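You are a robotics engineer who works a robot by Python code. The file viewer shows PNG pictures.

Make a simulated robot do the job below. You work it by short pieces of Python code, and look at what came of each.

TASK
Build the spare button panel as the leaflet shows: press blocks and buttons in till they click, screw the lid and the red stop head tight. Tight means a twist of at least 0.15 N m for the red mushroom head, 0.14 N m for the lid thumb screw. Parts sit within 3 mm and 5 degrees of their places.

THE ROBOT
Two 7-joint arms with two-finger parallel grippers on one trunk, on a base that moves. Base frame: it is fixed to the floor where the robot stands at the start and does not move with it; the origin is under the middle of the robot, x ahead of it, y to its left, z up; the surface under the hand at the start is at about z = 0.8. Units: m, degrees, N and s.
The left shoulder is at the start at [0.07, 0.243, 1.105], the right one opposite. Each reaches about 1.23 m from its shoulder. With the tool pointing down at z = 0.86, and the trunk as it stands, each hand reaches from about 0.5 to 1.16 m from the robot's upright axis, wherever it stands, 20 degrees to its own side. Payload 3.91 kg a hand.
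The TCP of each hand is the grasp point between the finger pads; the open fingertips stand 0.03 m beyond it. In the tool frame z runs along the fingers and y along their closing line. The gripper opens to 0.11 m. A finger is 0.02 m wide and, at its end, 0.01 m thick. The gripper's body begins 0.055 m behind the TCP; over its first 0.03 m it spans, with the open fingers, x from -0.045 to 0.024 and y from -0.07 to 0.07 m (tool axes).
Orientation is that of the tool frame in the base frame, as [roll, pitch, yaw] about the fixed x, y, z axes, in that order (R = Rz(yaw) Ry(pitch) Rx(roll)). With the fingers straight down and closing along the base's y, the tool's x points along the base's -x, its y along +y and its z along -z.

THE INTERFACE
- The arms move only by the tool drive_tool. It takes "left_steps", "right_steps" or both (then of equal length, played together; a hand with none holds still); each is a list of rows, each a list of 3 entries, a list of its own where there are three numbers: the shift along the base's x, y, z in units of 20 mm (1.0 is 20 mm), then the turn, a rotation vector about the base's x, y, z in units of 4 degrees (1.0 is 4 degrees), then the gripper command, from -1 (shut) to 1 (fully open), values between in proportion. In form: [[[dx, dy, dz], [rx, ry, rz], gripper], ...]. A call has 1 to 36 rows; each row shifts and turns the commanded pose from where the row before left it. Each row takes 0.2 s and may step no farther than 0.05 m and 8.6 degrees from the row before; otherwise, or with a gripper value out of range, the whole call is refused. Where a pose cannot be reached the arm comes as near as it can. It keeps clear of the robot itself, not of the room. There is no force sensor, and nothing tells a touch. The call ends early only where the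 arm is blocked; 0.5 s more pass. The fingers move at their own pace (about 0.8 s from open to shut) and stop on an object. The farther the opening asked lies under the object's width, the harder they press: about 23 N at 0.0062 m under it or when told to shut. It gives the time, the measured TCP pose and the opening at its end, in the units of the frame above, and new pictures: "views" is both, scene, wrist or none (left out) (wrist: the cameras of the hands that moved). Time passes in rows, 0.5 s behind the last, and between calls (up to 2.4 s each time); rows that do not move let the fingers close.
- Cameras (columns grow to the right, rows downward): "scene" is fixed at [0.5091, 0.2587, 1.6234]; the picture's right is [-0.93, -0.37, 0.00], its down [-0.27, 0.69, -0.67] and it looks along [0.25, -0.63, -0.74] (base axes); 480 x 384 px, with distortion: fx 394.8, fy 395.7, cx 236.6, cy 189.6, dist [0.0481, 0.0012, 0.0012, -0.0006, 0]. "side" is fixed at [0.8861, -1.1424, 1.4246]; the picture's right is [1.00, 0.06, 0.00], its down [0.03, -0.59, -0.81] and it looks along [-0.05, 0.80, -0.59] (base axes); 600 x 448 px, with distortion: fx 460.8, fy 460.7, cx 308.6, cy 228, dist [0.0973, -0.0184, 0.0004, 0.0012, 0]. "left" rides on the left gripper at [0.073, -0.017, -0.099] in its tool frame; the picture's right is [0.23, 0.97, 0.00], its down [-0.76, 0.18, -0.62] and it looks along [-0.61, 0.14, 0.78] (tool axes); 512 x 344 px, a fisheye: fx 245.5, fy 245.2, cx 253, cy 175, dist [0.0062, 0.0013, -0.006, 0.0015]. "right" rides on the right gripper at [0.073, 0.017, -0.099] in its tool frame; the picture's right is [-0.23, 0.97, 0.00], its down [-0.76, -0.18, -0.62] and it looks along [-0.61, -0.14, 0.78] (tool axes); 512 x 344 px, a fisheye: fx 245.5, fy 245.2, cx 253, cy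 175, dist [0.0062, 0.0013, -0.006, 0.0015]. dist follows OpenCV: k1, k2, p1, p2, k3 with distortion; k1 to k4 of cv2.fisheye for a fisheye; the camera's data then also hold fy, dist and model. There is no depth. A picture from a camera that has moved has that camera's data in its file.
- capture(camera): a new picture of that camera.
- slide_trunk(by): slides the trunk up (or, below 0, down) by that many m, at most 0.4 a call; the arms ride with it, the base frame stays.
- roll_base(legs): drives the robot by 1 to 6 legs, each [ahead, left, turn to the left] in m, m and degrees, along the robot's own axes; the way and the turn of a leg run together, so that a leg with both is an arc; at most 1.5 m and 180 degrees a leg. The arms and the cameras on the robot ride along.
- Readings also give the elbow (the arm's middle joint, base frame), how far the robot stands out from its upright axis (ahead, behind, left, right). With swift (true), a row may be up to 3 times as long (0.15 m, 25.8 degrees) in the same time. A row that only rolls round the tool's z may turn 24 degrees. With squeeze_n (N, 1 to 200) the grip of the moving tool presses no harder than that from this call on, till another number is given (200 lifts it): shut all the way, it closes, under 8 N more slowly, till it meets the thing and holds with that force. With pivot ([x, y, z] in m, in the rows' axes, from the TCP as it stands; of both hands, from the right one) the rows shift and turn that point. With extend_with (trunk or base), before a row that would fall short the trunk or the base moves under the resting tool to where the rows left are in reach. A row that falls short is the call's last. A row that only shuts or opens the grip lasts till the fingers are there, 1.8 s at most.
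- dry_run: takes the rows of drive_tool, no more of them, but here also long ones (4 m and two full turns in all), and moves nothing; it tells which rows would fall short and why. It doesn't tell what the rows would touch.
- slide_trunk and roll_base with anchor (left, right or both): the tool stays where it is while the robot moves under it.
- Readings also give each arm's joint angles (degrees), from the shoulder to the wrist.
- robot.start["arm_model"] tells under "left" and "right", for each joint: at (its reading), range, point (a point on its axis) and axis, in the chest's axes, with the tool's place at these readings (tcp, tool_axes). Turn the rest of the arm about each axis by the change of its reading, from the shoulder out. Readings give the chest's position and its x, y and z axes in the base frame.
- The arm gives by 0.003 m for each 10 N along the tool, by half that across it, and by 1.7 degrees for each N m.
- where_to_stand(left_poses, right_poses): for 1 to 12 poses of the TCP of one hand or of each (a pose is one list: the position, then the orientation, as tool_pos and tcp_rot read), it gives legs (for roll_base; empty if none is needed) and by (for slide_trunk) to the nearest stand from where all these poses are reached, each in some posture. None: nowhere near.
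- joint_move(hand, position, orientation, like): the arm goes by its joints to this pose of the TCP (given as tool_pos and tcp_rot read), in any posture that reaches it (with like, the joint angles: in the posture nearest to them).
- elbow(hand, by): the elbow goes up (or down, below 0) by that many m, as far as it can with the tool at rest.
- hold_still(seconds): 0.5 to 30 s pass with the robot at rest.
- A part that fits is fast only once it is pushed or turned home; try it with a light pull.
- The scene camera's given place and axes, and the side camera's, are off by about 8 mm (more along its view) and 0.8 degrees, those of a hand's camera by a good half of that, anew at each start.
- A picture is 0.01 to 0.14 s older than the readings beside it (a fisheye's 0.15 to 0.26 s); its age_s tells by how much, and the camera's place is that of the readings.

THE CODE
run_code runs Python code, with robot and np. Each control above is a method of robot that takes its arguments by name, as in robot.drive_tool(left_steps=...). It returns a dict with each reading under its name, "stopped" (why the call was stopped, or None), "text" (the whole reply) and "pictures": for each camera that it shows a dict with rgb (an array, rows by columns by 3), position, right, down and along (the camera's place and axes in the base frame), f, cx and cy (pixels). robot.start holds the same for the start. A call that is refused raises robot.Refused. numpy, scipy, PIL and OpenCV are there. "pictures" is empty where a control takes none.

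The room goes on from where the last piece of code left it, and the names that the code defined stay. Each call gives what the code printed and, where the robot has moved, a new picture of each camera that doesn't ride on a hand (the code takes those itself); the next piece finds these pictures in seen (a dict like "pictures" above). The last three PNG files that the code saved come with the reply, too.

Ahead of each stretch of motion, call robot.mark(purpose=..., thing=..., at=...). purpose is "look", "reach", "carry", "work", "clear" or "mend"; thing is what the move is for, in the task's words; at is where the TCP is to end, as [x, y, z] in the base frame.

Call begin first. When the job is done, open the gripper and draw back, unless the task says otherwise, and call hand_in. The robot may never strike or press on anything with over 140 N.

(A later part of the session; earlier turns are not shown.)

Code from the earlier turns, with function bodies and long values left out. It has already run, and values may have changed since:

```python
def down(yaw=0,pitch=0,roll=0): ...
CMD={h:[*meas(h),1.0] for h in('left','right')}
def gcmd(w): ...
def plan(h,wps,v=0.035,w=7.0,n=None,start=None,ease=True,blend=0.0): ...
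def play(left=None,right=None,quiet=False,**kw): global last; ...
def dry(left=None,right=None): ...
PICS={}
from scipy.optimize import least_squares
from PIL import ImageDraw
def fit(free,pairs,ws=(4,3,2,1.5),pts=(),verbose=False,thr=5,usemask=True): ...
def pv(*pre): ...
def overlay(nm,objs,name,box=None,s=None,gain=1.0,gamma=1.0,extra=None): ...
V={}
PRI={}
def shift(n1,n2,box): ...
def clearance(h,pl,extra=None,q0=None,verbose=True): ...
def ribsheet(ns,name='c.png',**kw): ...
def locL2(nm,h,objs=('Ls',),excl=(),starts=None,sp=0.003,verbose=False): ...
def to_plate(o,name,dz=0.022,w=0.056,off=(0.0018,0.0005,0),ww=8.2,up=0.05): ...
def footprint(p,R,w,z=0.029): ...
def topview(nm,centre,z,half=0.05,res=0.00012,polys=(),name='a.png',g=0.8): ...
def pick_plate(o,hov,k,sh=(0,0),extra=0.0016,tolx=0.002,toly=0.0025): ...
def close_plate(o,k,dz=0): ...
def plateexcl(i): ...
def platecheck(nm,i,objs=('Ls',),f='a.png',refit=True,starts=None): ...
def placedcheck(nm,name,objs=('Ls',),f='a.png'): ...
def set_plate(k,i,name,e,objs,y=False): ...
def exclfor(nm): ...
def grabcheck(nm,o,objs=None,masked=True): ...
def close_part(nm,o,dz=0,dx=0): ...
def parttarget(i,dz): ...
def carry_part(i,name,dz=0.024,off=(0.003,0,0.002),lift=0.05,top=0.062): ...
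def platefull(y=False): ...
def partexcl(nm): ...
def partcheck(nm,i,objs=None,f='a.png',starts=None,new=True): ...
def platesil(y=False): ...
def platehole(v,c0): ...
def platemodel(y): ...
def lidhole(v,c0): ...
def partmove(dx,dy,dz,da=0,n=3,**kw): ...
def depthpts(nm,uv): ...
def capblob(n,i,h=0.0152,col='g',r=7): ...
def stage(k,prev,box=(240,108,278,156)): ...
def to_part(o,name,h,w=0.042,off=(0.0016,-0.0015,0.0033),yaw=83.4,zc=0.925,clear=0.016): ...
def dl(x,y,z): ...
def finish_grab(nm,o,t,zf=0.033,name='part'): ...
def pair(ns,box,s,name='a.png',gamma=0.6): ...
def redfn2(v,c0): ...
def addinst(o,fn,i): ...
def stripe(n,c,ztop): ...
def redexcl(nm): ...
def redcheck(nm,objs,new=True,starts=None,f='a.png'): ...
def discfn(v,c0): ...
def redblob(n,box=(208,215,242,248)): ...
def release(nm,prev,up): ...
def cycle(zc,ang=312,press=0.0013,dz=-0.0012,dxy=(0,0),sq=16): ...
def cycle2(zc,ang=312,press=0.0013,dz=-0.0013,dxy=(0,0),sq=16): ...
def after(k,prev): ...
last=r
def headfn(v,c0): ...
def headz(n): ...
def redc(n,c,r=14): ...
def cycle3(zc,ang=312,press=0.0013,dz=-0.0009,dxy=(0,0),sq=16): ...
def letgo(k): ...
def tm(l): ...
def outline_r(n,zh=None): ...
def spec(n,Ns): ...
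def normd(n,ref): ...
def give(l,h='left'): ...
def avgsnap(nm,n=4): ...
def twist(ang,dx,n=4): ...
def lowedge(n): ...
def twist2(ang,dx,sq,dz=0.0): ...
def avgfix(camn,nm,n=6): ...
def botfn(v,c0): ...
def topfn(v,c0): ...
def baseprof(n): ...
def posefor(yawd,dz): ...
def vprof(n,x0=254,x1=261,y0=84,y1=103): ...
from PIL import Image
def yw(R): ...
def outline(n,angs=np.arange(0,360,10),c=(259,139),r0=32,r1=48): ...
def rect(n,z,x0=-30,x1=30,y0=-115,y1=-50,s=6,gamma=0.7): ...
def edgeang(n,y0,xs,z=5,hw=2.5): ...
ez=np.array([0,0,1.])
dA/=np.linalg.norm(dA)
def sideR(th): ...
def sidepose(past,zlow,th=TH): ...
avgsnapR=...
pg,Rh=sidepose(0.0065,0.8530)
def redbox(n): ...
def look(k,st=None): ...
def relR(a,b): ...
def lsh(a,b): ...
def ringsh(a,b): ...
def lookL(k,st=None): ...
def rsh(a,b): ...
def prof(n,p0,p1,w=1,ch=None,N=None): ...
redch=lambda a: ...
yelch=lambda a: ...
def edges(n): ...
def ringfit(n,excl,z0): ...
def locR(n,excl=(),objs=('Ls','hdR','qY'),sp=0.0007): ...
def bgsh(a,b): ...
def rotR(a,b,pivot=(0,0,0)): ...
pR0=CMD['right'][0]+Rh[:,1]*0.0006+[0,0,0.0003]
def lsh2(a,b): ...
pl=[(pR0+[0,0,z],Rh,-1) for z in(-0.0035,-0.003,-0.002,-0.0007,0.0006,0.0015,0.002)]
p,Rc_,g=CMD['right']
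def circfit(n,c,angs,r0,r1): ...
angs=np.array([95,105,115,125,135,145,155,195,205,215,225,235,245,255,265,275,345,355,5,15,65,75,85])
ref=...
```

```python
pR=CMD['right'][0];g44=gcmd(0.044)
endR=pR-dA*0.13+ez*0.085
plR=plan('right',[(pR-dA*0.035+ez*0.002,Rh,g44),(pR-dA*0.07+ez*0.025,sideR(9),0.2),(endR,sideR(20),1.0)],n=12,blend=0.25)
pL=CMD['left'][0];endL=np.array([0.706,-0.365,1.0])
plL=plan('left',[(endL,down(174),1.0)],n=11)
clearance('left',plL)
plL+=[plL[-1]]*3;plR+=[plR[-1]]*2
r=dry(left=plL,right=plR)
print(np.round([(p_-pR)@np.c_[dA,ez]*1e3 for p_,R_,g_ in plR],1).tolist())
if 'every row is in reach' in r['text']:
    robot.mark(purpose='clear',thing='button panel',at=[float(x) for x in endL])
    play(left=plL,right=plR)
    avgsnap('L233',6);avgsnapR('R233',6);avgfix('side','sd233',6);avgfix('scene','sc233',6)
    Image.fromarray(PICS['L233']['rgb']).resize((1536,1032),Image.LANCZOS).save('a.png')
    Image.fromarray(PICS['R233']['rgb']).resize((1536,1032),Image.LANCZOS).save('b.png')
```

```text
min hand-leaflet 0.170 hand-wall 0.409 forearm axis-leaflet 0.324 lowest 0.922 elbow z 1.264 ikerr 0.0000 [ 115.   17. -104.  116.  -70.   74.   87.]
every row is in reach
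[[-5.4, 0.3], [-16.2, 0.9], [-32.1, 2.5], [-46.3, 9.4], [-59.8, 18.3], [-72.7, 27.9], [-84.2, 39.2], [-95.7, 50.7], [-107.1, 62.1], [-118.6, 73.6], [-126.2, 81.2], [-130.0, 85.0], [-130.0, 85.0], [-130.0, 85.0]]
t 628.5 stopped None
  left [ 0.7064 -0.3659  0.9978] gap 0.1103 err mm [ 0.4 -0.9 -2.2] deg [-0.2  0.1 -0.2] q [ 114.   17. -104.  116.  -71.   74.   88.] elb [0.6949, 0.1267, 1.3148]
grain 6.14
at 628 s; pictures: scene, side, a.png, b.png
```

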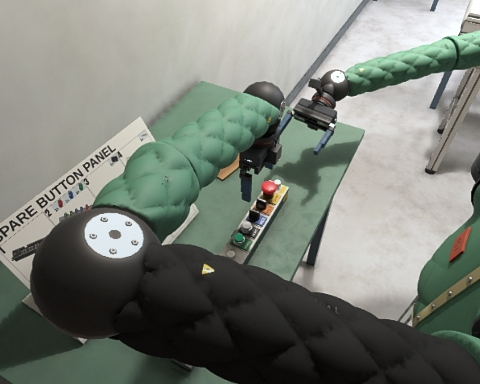

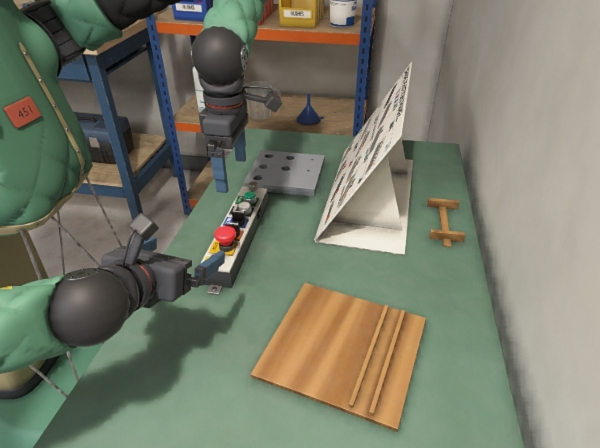

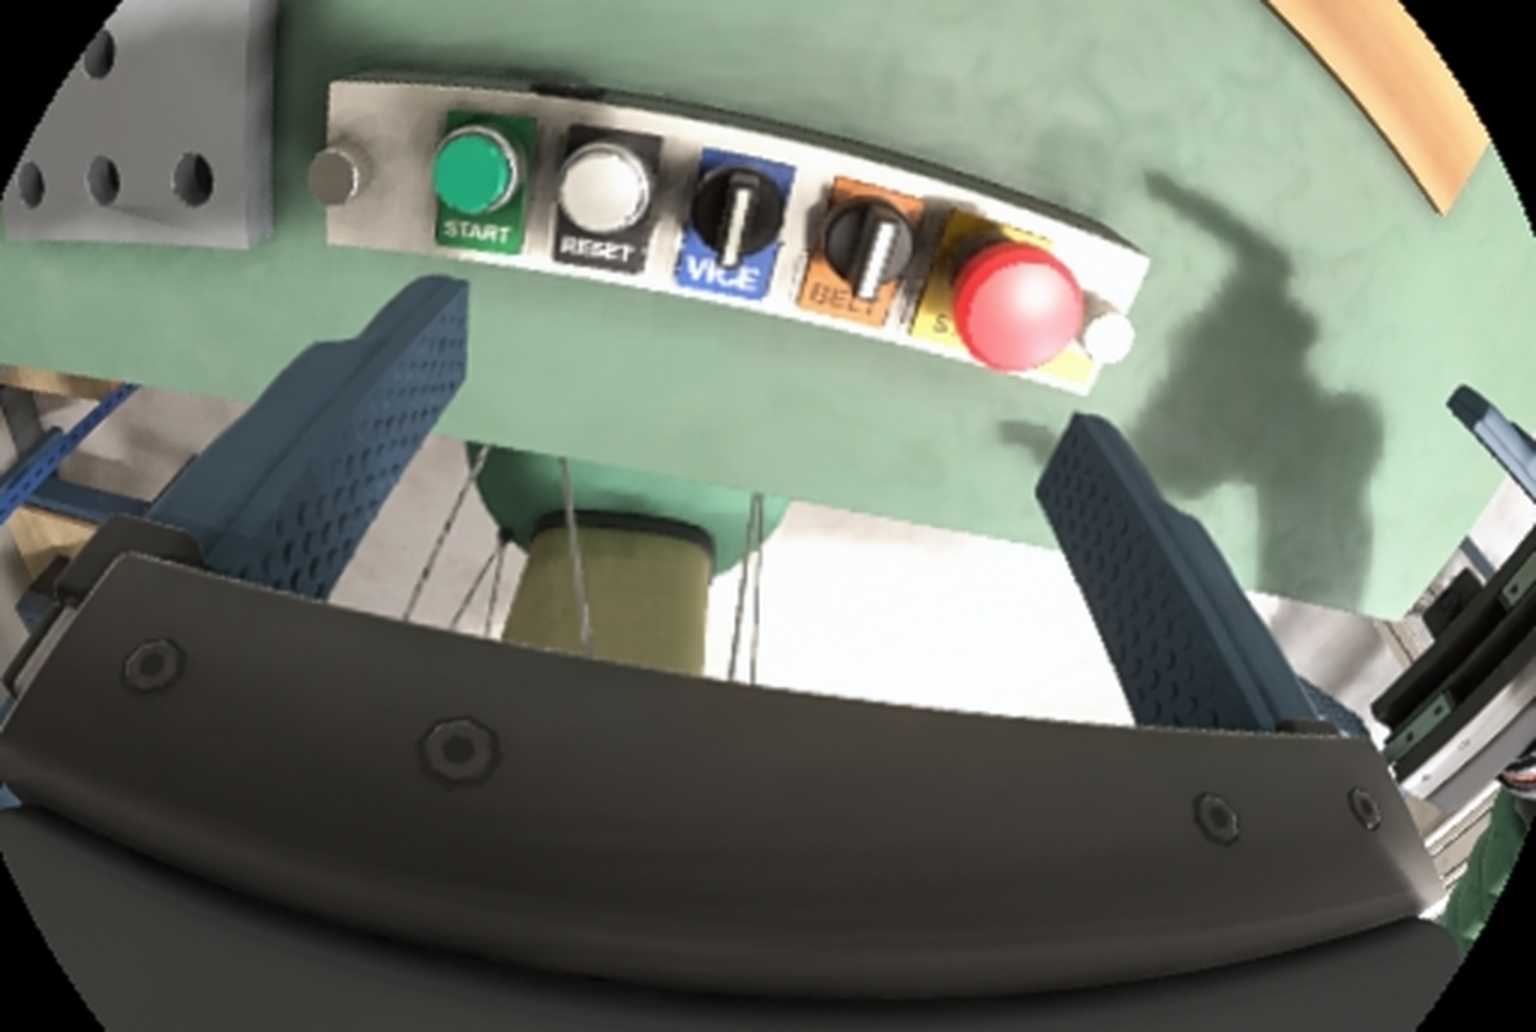

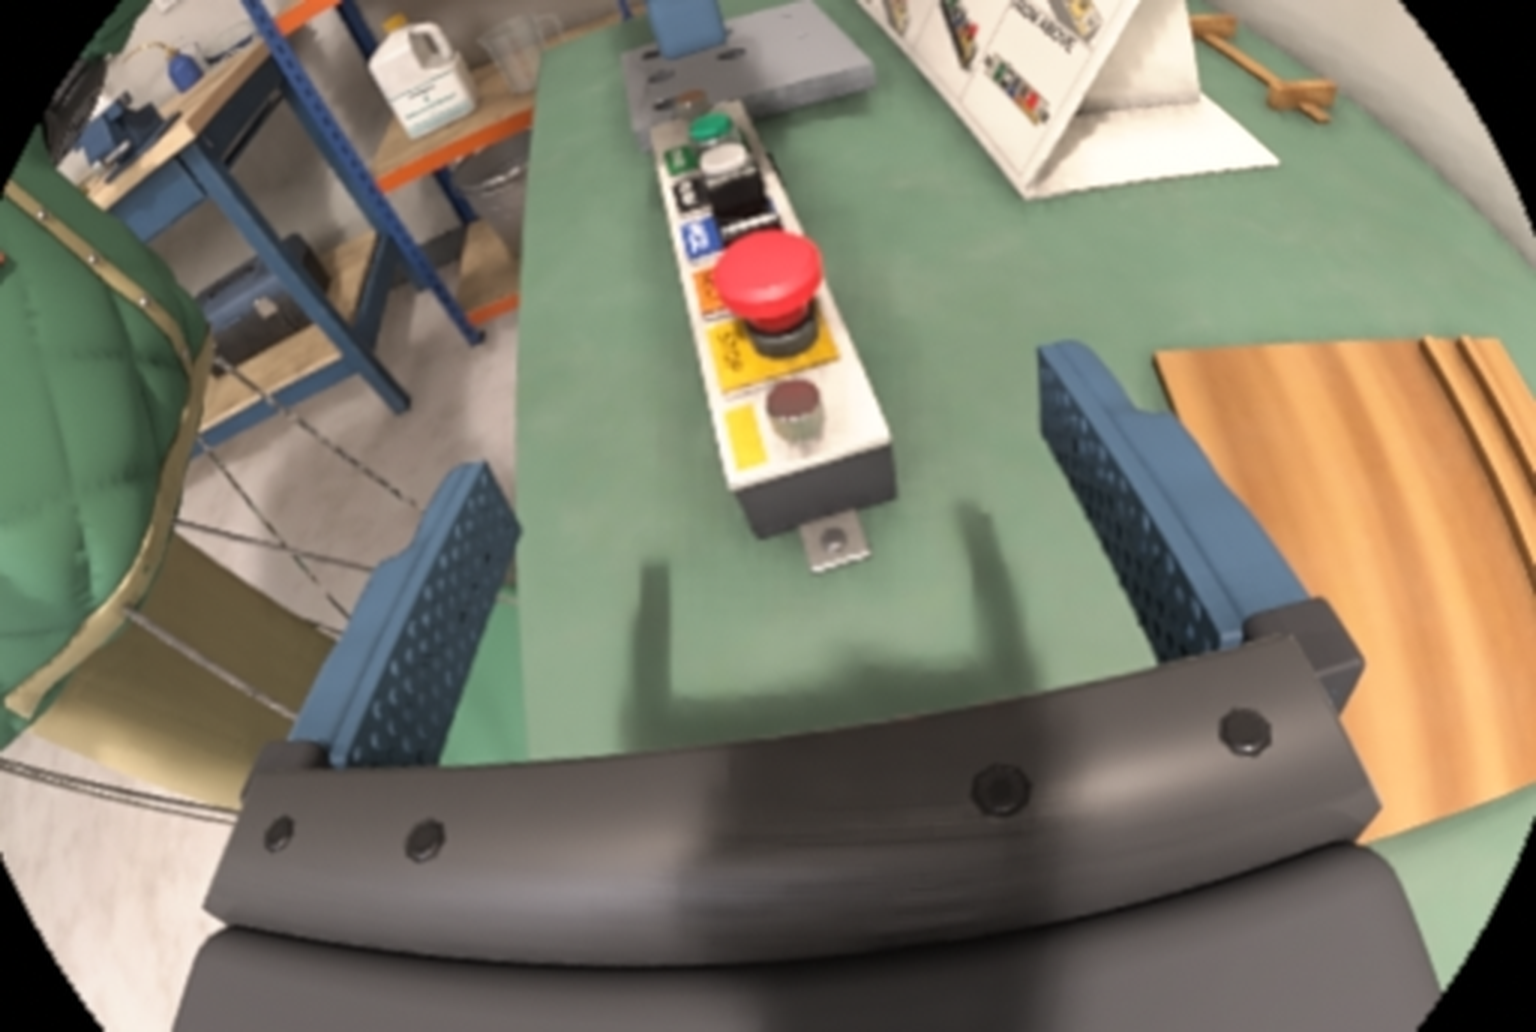

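```python
for k,v in(('iR.x',0.006),('iR.y',-0.0862),('iR.z',0.0182)): V[k]=v
t2,R2=locL2('L233','left',objs=['Ls','hdR','hdL'],excl=[],starts=[(0,dy,dz) for dy in(0,-0.002,-0.003) for dz in(0,-0.0015)])
for q in('qG','qK','qB','qO','qY'):
    pv(q);old={k:V[k] for k in V if k.startswith(q+'.')}
    PICS['L233']['excl']=[(315,78,364,126)] if q=='qY' else []
    try: fit([q+'.x',q+'.y',q+'.c'],[('L233',q)],ws=(1.5,1.2),thr=3);print('   now',end=' ');pv(q)
    except Exception as e: print(e)
    V.update(old)
im=Image.fromarray(rect('L233',5,-42,42,-155,155,5,0.9)).rotate(90,expand=True);d=ImageDraw.Draw(im)
for y in(84,42,0,-42,-86.2):
    X=(155-y)*5;d.line([(X,0),(X,25)],fill=(255,0,0));d.line([(X,395),(X,420)],fill=(255,0,0))
im.save('a.png')
lf=Image.fromarray(PICS['L200']['rgb']).crop((400,178,490,228)).rotate(180).resize((1260,700),Image.BICUBIC);lf.save('b.png')
for n in PICS:
    if n[0]=='L' and n[1].isdigit() and 'cmd' in PICS[n]:
        k=int(''.join(c for c in n[1:].split('_')[0] if c.isdigit()))
        if 76<=k<=97: print(n,'cmd',np.round(PICS[n]['cmd'][0],4),'gap %.4f'%PICS[n]['gap'],'yaw %.0f'%yw(PICS[n]['cmd'][1]),'yaw lag %.1f'%(yw(PICS[n]['tR'])-yw(PICS[n]['cmd'][1])))
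```

```text
[(162, 224, [705.1, -368.6, 995.7]), (162, 224, [705.1, -368.5, 995.8]), (162, 224, [705.1, -368.6, 995.7])]
L233 tool [ 0.7051 -0.3686  0.9957] minus cmd mm [-0.9 -3.6 -4.3] deg [-0.15  0.21 -0.11] | reading-cam [1.3 2.7 2.1]
qG x=6.44(0.20) y=83.88(0.11) c=-0.30(0.60) z=3.86(0.00)
   now qG x=5.89(0.09) y=84.17(0.09) c=-0.81(0.43) z=3.86(0.00)
qK x=4.81(0.07) y=41.92(0.09) c=-0.72(0.24) z=3.86(0.00)
   now qK x=6.06(0.09) y=41.94(0.08) c=0.21(0.37) z=3.86(0.00)
qB x=6.50(0.08) y=-0.44(0.05) c=-0.08(0.24) z=3.86(0.00)
   now qB x=5.62(0.10) y=-0.20(0.09) c=-0.97(0.37) z=3.86(0.00)
qO x=6.34(0.08) y=-42.55(0.05) c=-0.33(0.24) z=3.86(0.00)
   now qO x=6.02(0.09) y=-42.77(0.08) c=0.35(0.42) z=3.86(0.00)
qY x=5.57(0.08) y=-85.85(0.10) c=0.92(0.35) z=3.86(0.00)
   now qY x=5.96(0.15) y=-85.70(0.17) c=1.51(0.69) z=3.86(0.00)
L76 cmd [ 0.7146 -0.2225  0.8815] gap 0.0185 yaw -75 yaw lag -0.5
L77 cmd [ 0.7146 -0.2225  0.8845] gap 0.0325 yaw -110 yaw lag -0.0
L78 cmd [ 0.7146 -0.2225  0.8817] gap 0.0189 yaw -75 yaw lag -0.0
L79 cmd [ 0.7146 -0.2225  0.8827] gap 0.0320 yaw -110 yaw lag -0.1
L80 cmd [ 0.7146 -0.2225  0.8827] gap 0.0185 yaw -110 yaw lag -0.0
L81 cmd [ 0.7146 -0.2225  0.8827] gap 0.0185 yaw -115 yaw lag -0.0
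L82 cmd [ 0.7146 -0.2225  0.8827] gap 0.0185 yaw -120 yaw lag -0.1
L83 cmd [ 0.7146 -0.2225  0.8827] gap 0.0185 yaw -147 yaw lag -0.2
L84a cmd [ 0.7146 -0.2225  0.8811] gap 0.0185 yaw -67 yaw lag -0.4
L84b cmd [ 0.7146 -0.2225  0.8811] gap 0.0185 yaw -75 yaw lag -0.5
L85r cmd [ 0.7146 -0.2225  0.8823] gap 0.0319 yaw -110 yaw lag 0.1
L85a cmd [ 0.7146 -0.2225  0.8808] gap 0.0186 yaw -67 yaw lag -0.2
L85b cmd [ 0.7146 -0.2225  0.8808] gap 0.0186 yaw -75 yaw lag -0.0
L86r cmd [ 0.7146 -0.2225  0.882 ] gap 0.0316 yaw -110 yaw lag 0.0
L86a cmd [ 0.7146 -0.2225  0.8805] gap 0.0185 yaw -67 yaw lag 0.2
L86b cmd [ 0.7146 -0.2225  0.8805] gap 0.0184 yaw -75 yaw lag 0.0
L87 cmd [ 0.8376 -0.0787  0.8895] gap 0.0355 yaw 40 yaw lag -0.2
L88 cmd [ 0.8382 -0.0794  0.8558] gap 0.0355 yaw 40 yaw lag -0.3
L89 cmd [ 0.839  -0.0787  0.8558] gap 0.0186 yaw 40 yaw lag 0.3
L90 cmd [ 0.6857 -0.4877  0.9095] gap 0.0186 yaw -120 yaw lag -0.1
L91 cmd [ 0.6864 -0.4875  0.8995] gap 0.0186 yaw -120 yaw lag -0.1
L92 cmd [ 0.6856 -0.4873  0.8925] gap 0.0186 yaw -120 yaw lag -0.1
L93 cmd [ 0.6859 -0.4872  0.8805] gap 0.0186 yaw -120 yaw lag -0.1
L94 cmd [ 0.6859 -0.4872  0.882 ] gap 0.0328 yaw -120 yaw lag 0.4
L95 cmd [ 0.6859 -0.4872  0.8802] gap 0.0317 yaw -120 yaw lag 0.1
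L96a cmd [ 0.6859 -0.4872  0.8785] gap 0.0188 yaw -78 yaw lag -0.1
L96b cmd [ 0.6859 -0.4872  0.8785] gap 0.0188 yaw -85 yaw lag -0.1
L97a cmd [ 0.6859 -0.4872  0.8789] gap 0.0185 yaw 15 yaw lag -0.1
L97b cmd [ 0.6859 -0.4872  0.8789] gap 0.0186 yaw 7 yaw lag 0.2
at 628 s; pictures: a.png, b.png
```

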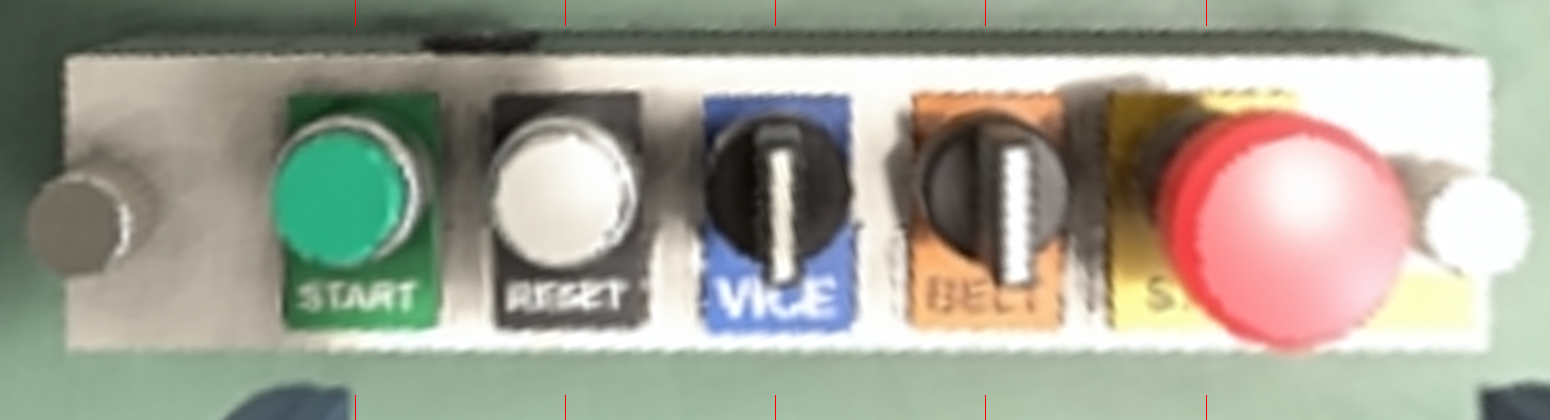

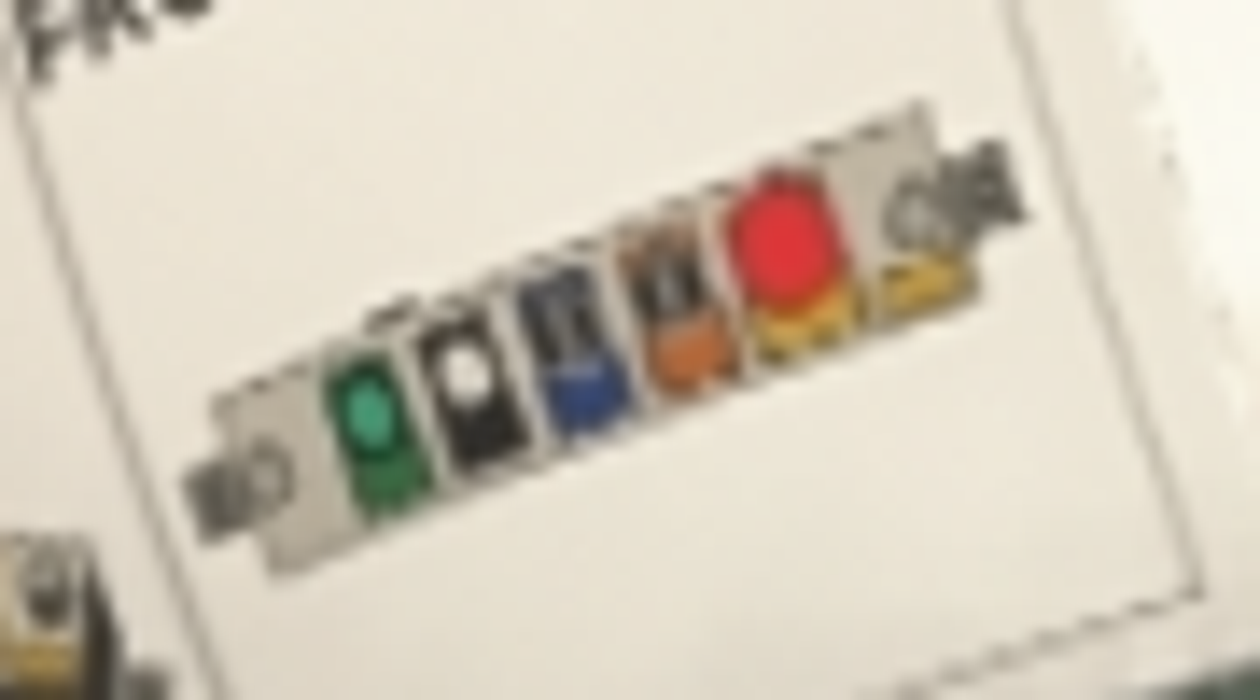

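```python
W=Image.new('RGB',(400*4,400*2))
for i,n in enumerate(['L85a','L85b','L86a','L86b','L96a','L96b','L97a','L97b']):
    a=np.clip(255*(PICS[n]['rgb']/255.)**0.7,0,255).astype(np.uint8)
    t=Image.fromarray(a).crop((226,100,290,164)).resize((400,400),Image.BICUBIC);ImageDraw.Draw(t).text((5,5),n,fill=(255,0,0));W.paste(t,(400*(i%4),400*(i//4)))
W.save('a.png')
```

```text
at 628 s; pictures: a.png
```

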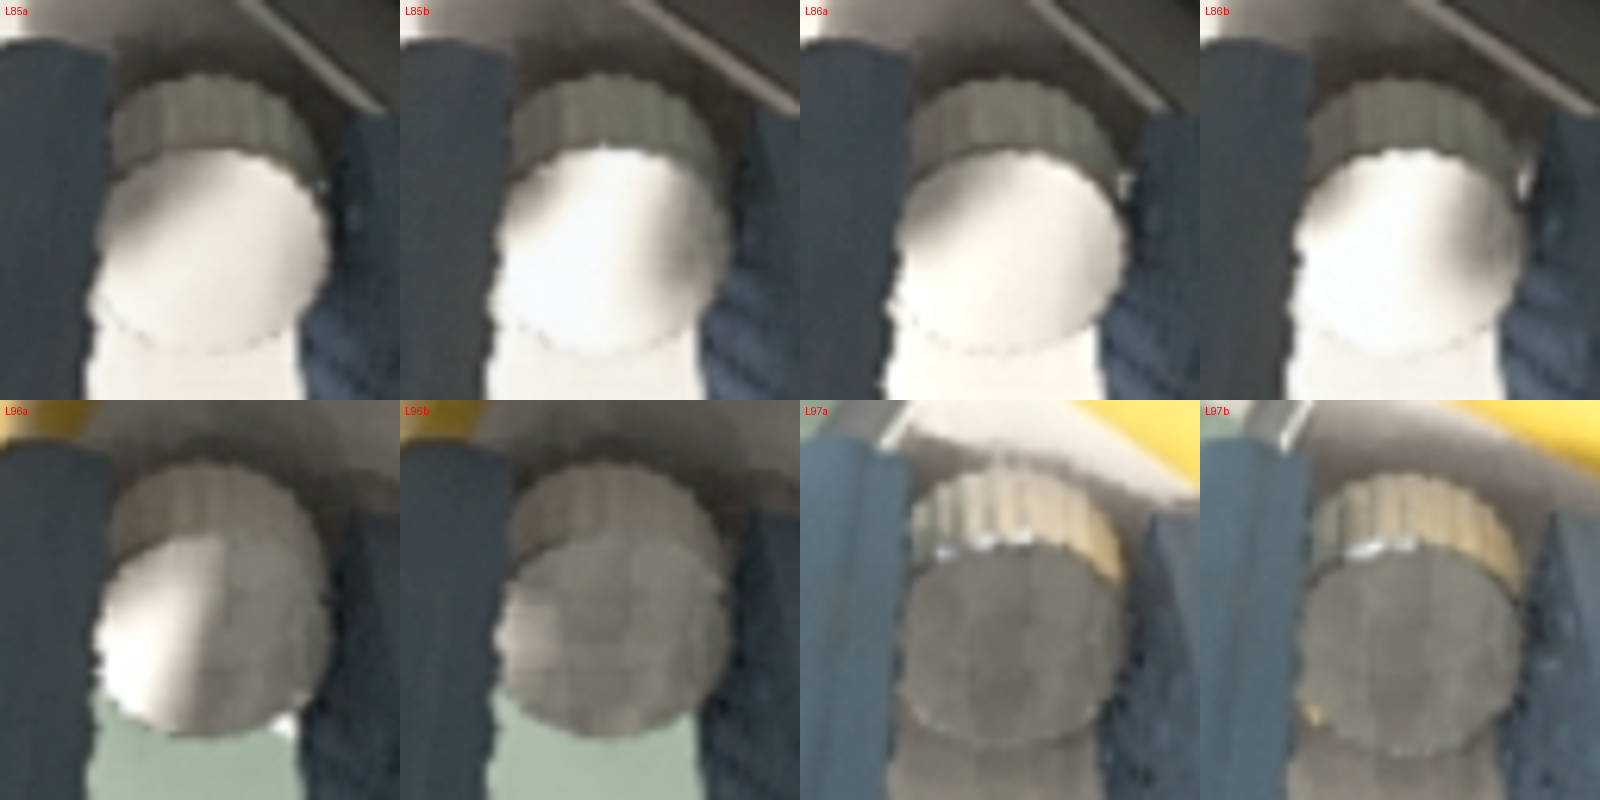

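```python
ribsheet(['L84a','L84b','L85a','L85b','L86a','L86b','L96a','L96b','L97a','L97b'],'a.png')
```

```text
L84a rib phase 13.9 deg amp 0.028
L84b rib phase 13.5 deg amp 0.030
L85a rib phase 5.3 deg amp 0.043
L85b rib phase 5.0 deg amp 0.045
L86a rib phase 1.4 deg amp 0.049
L86b rib phase 8.0 deg amp 0.043
L96a rib phase 11.7 deg amp 0.041
L96b rib phase 11.6 deg amp 0.037
L97a rib phase 1.6 deg amp 0.048
L97b rib phase 10.7 deg amp 0.035
at 628 s; pictures: a.png
```

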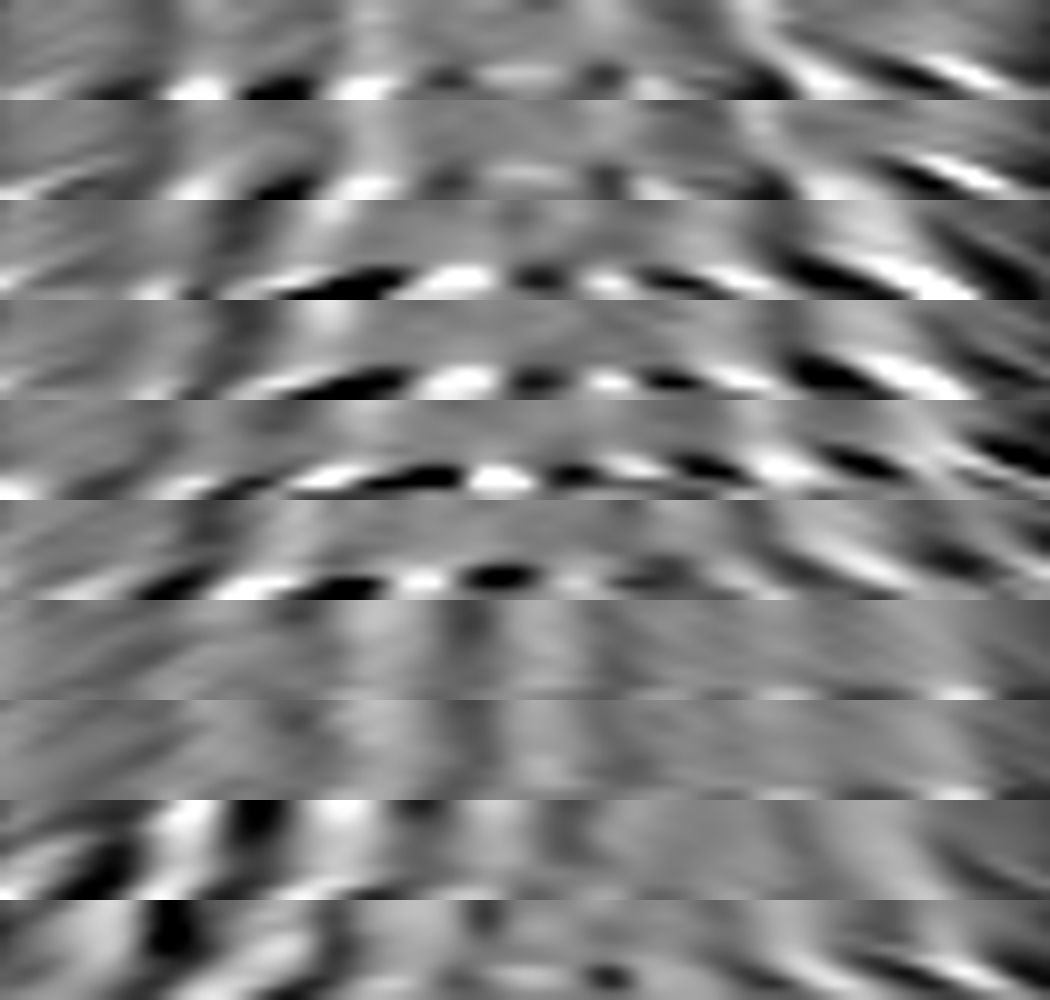

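Request:
hand_in()

```text
Handed in.
```

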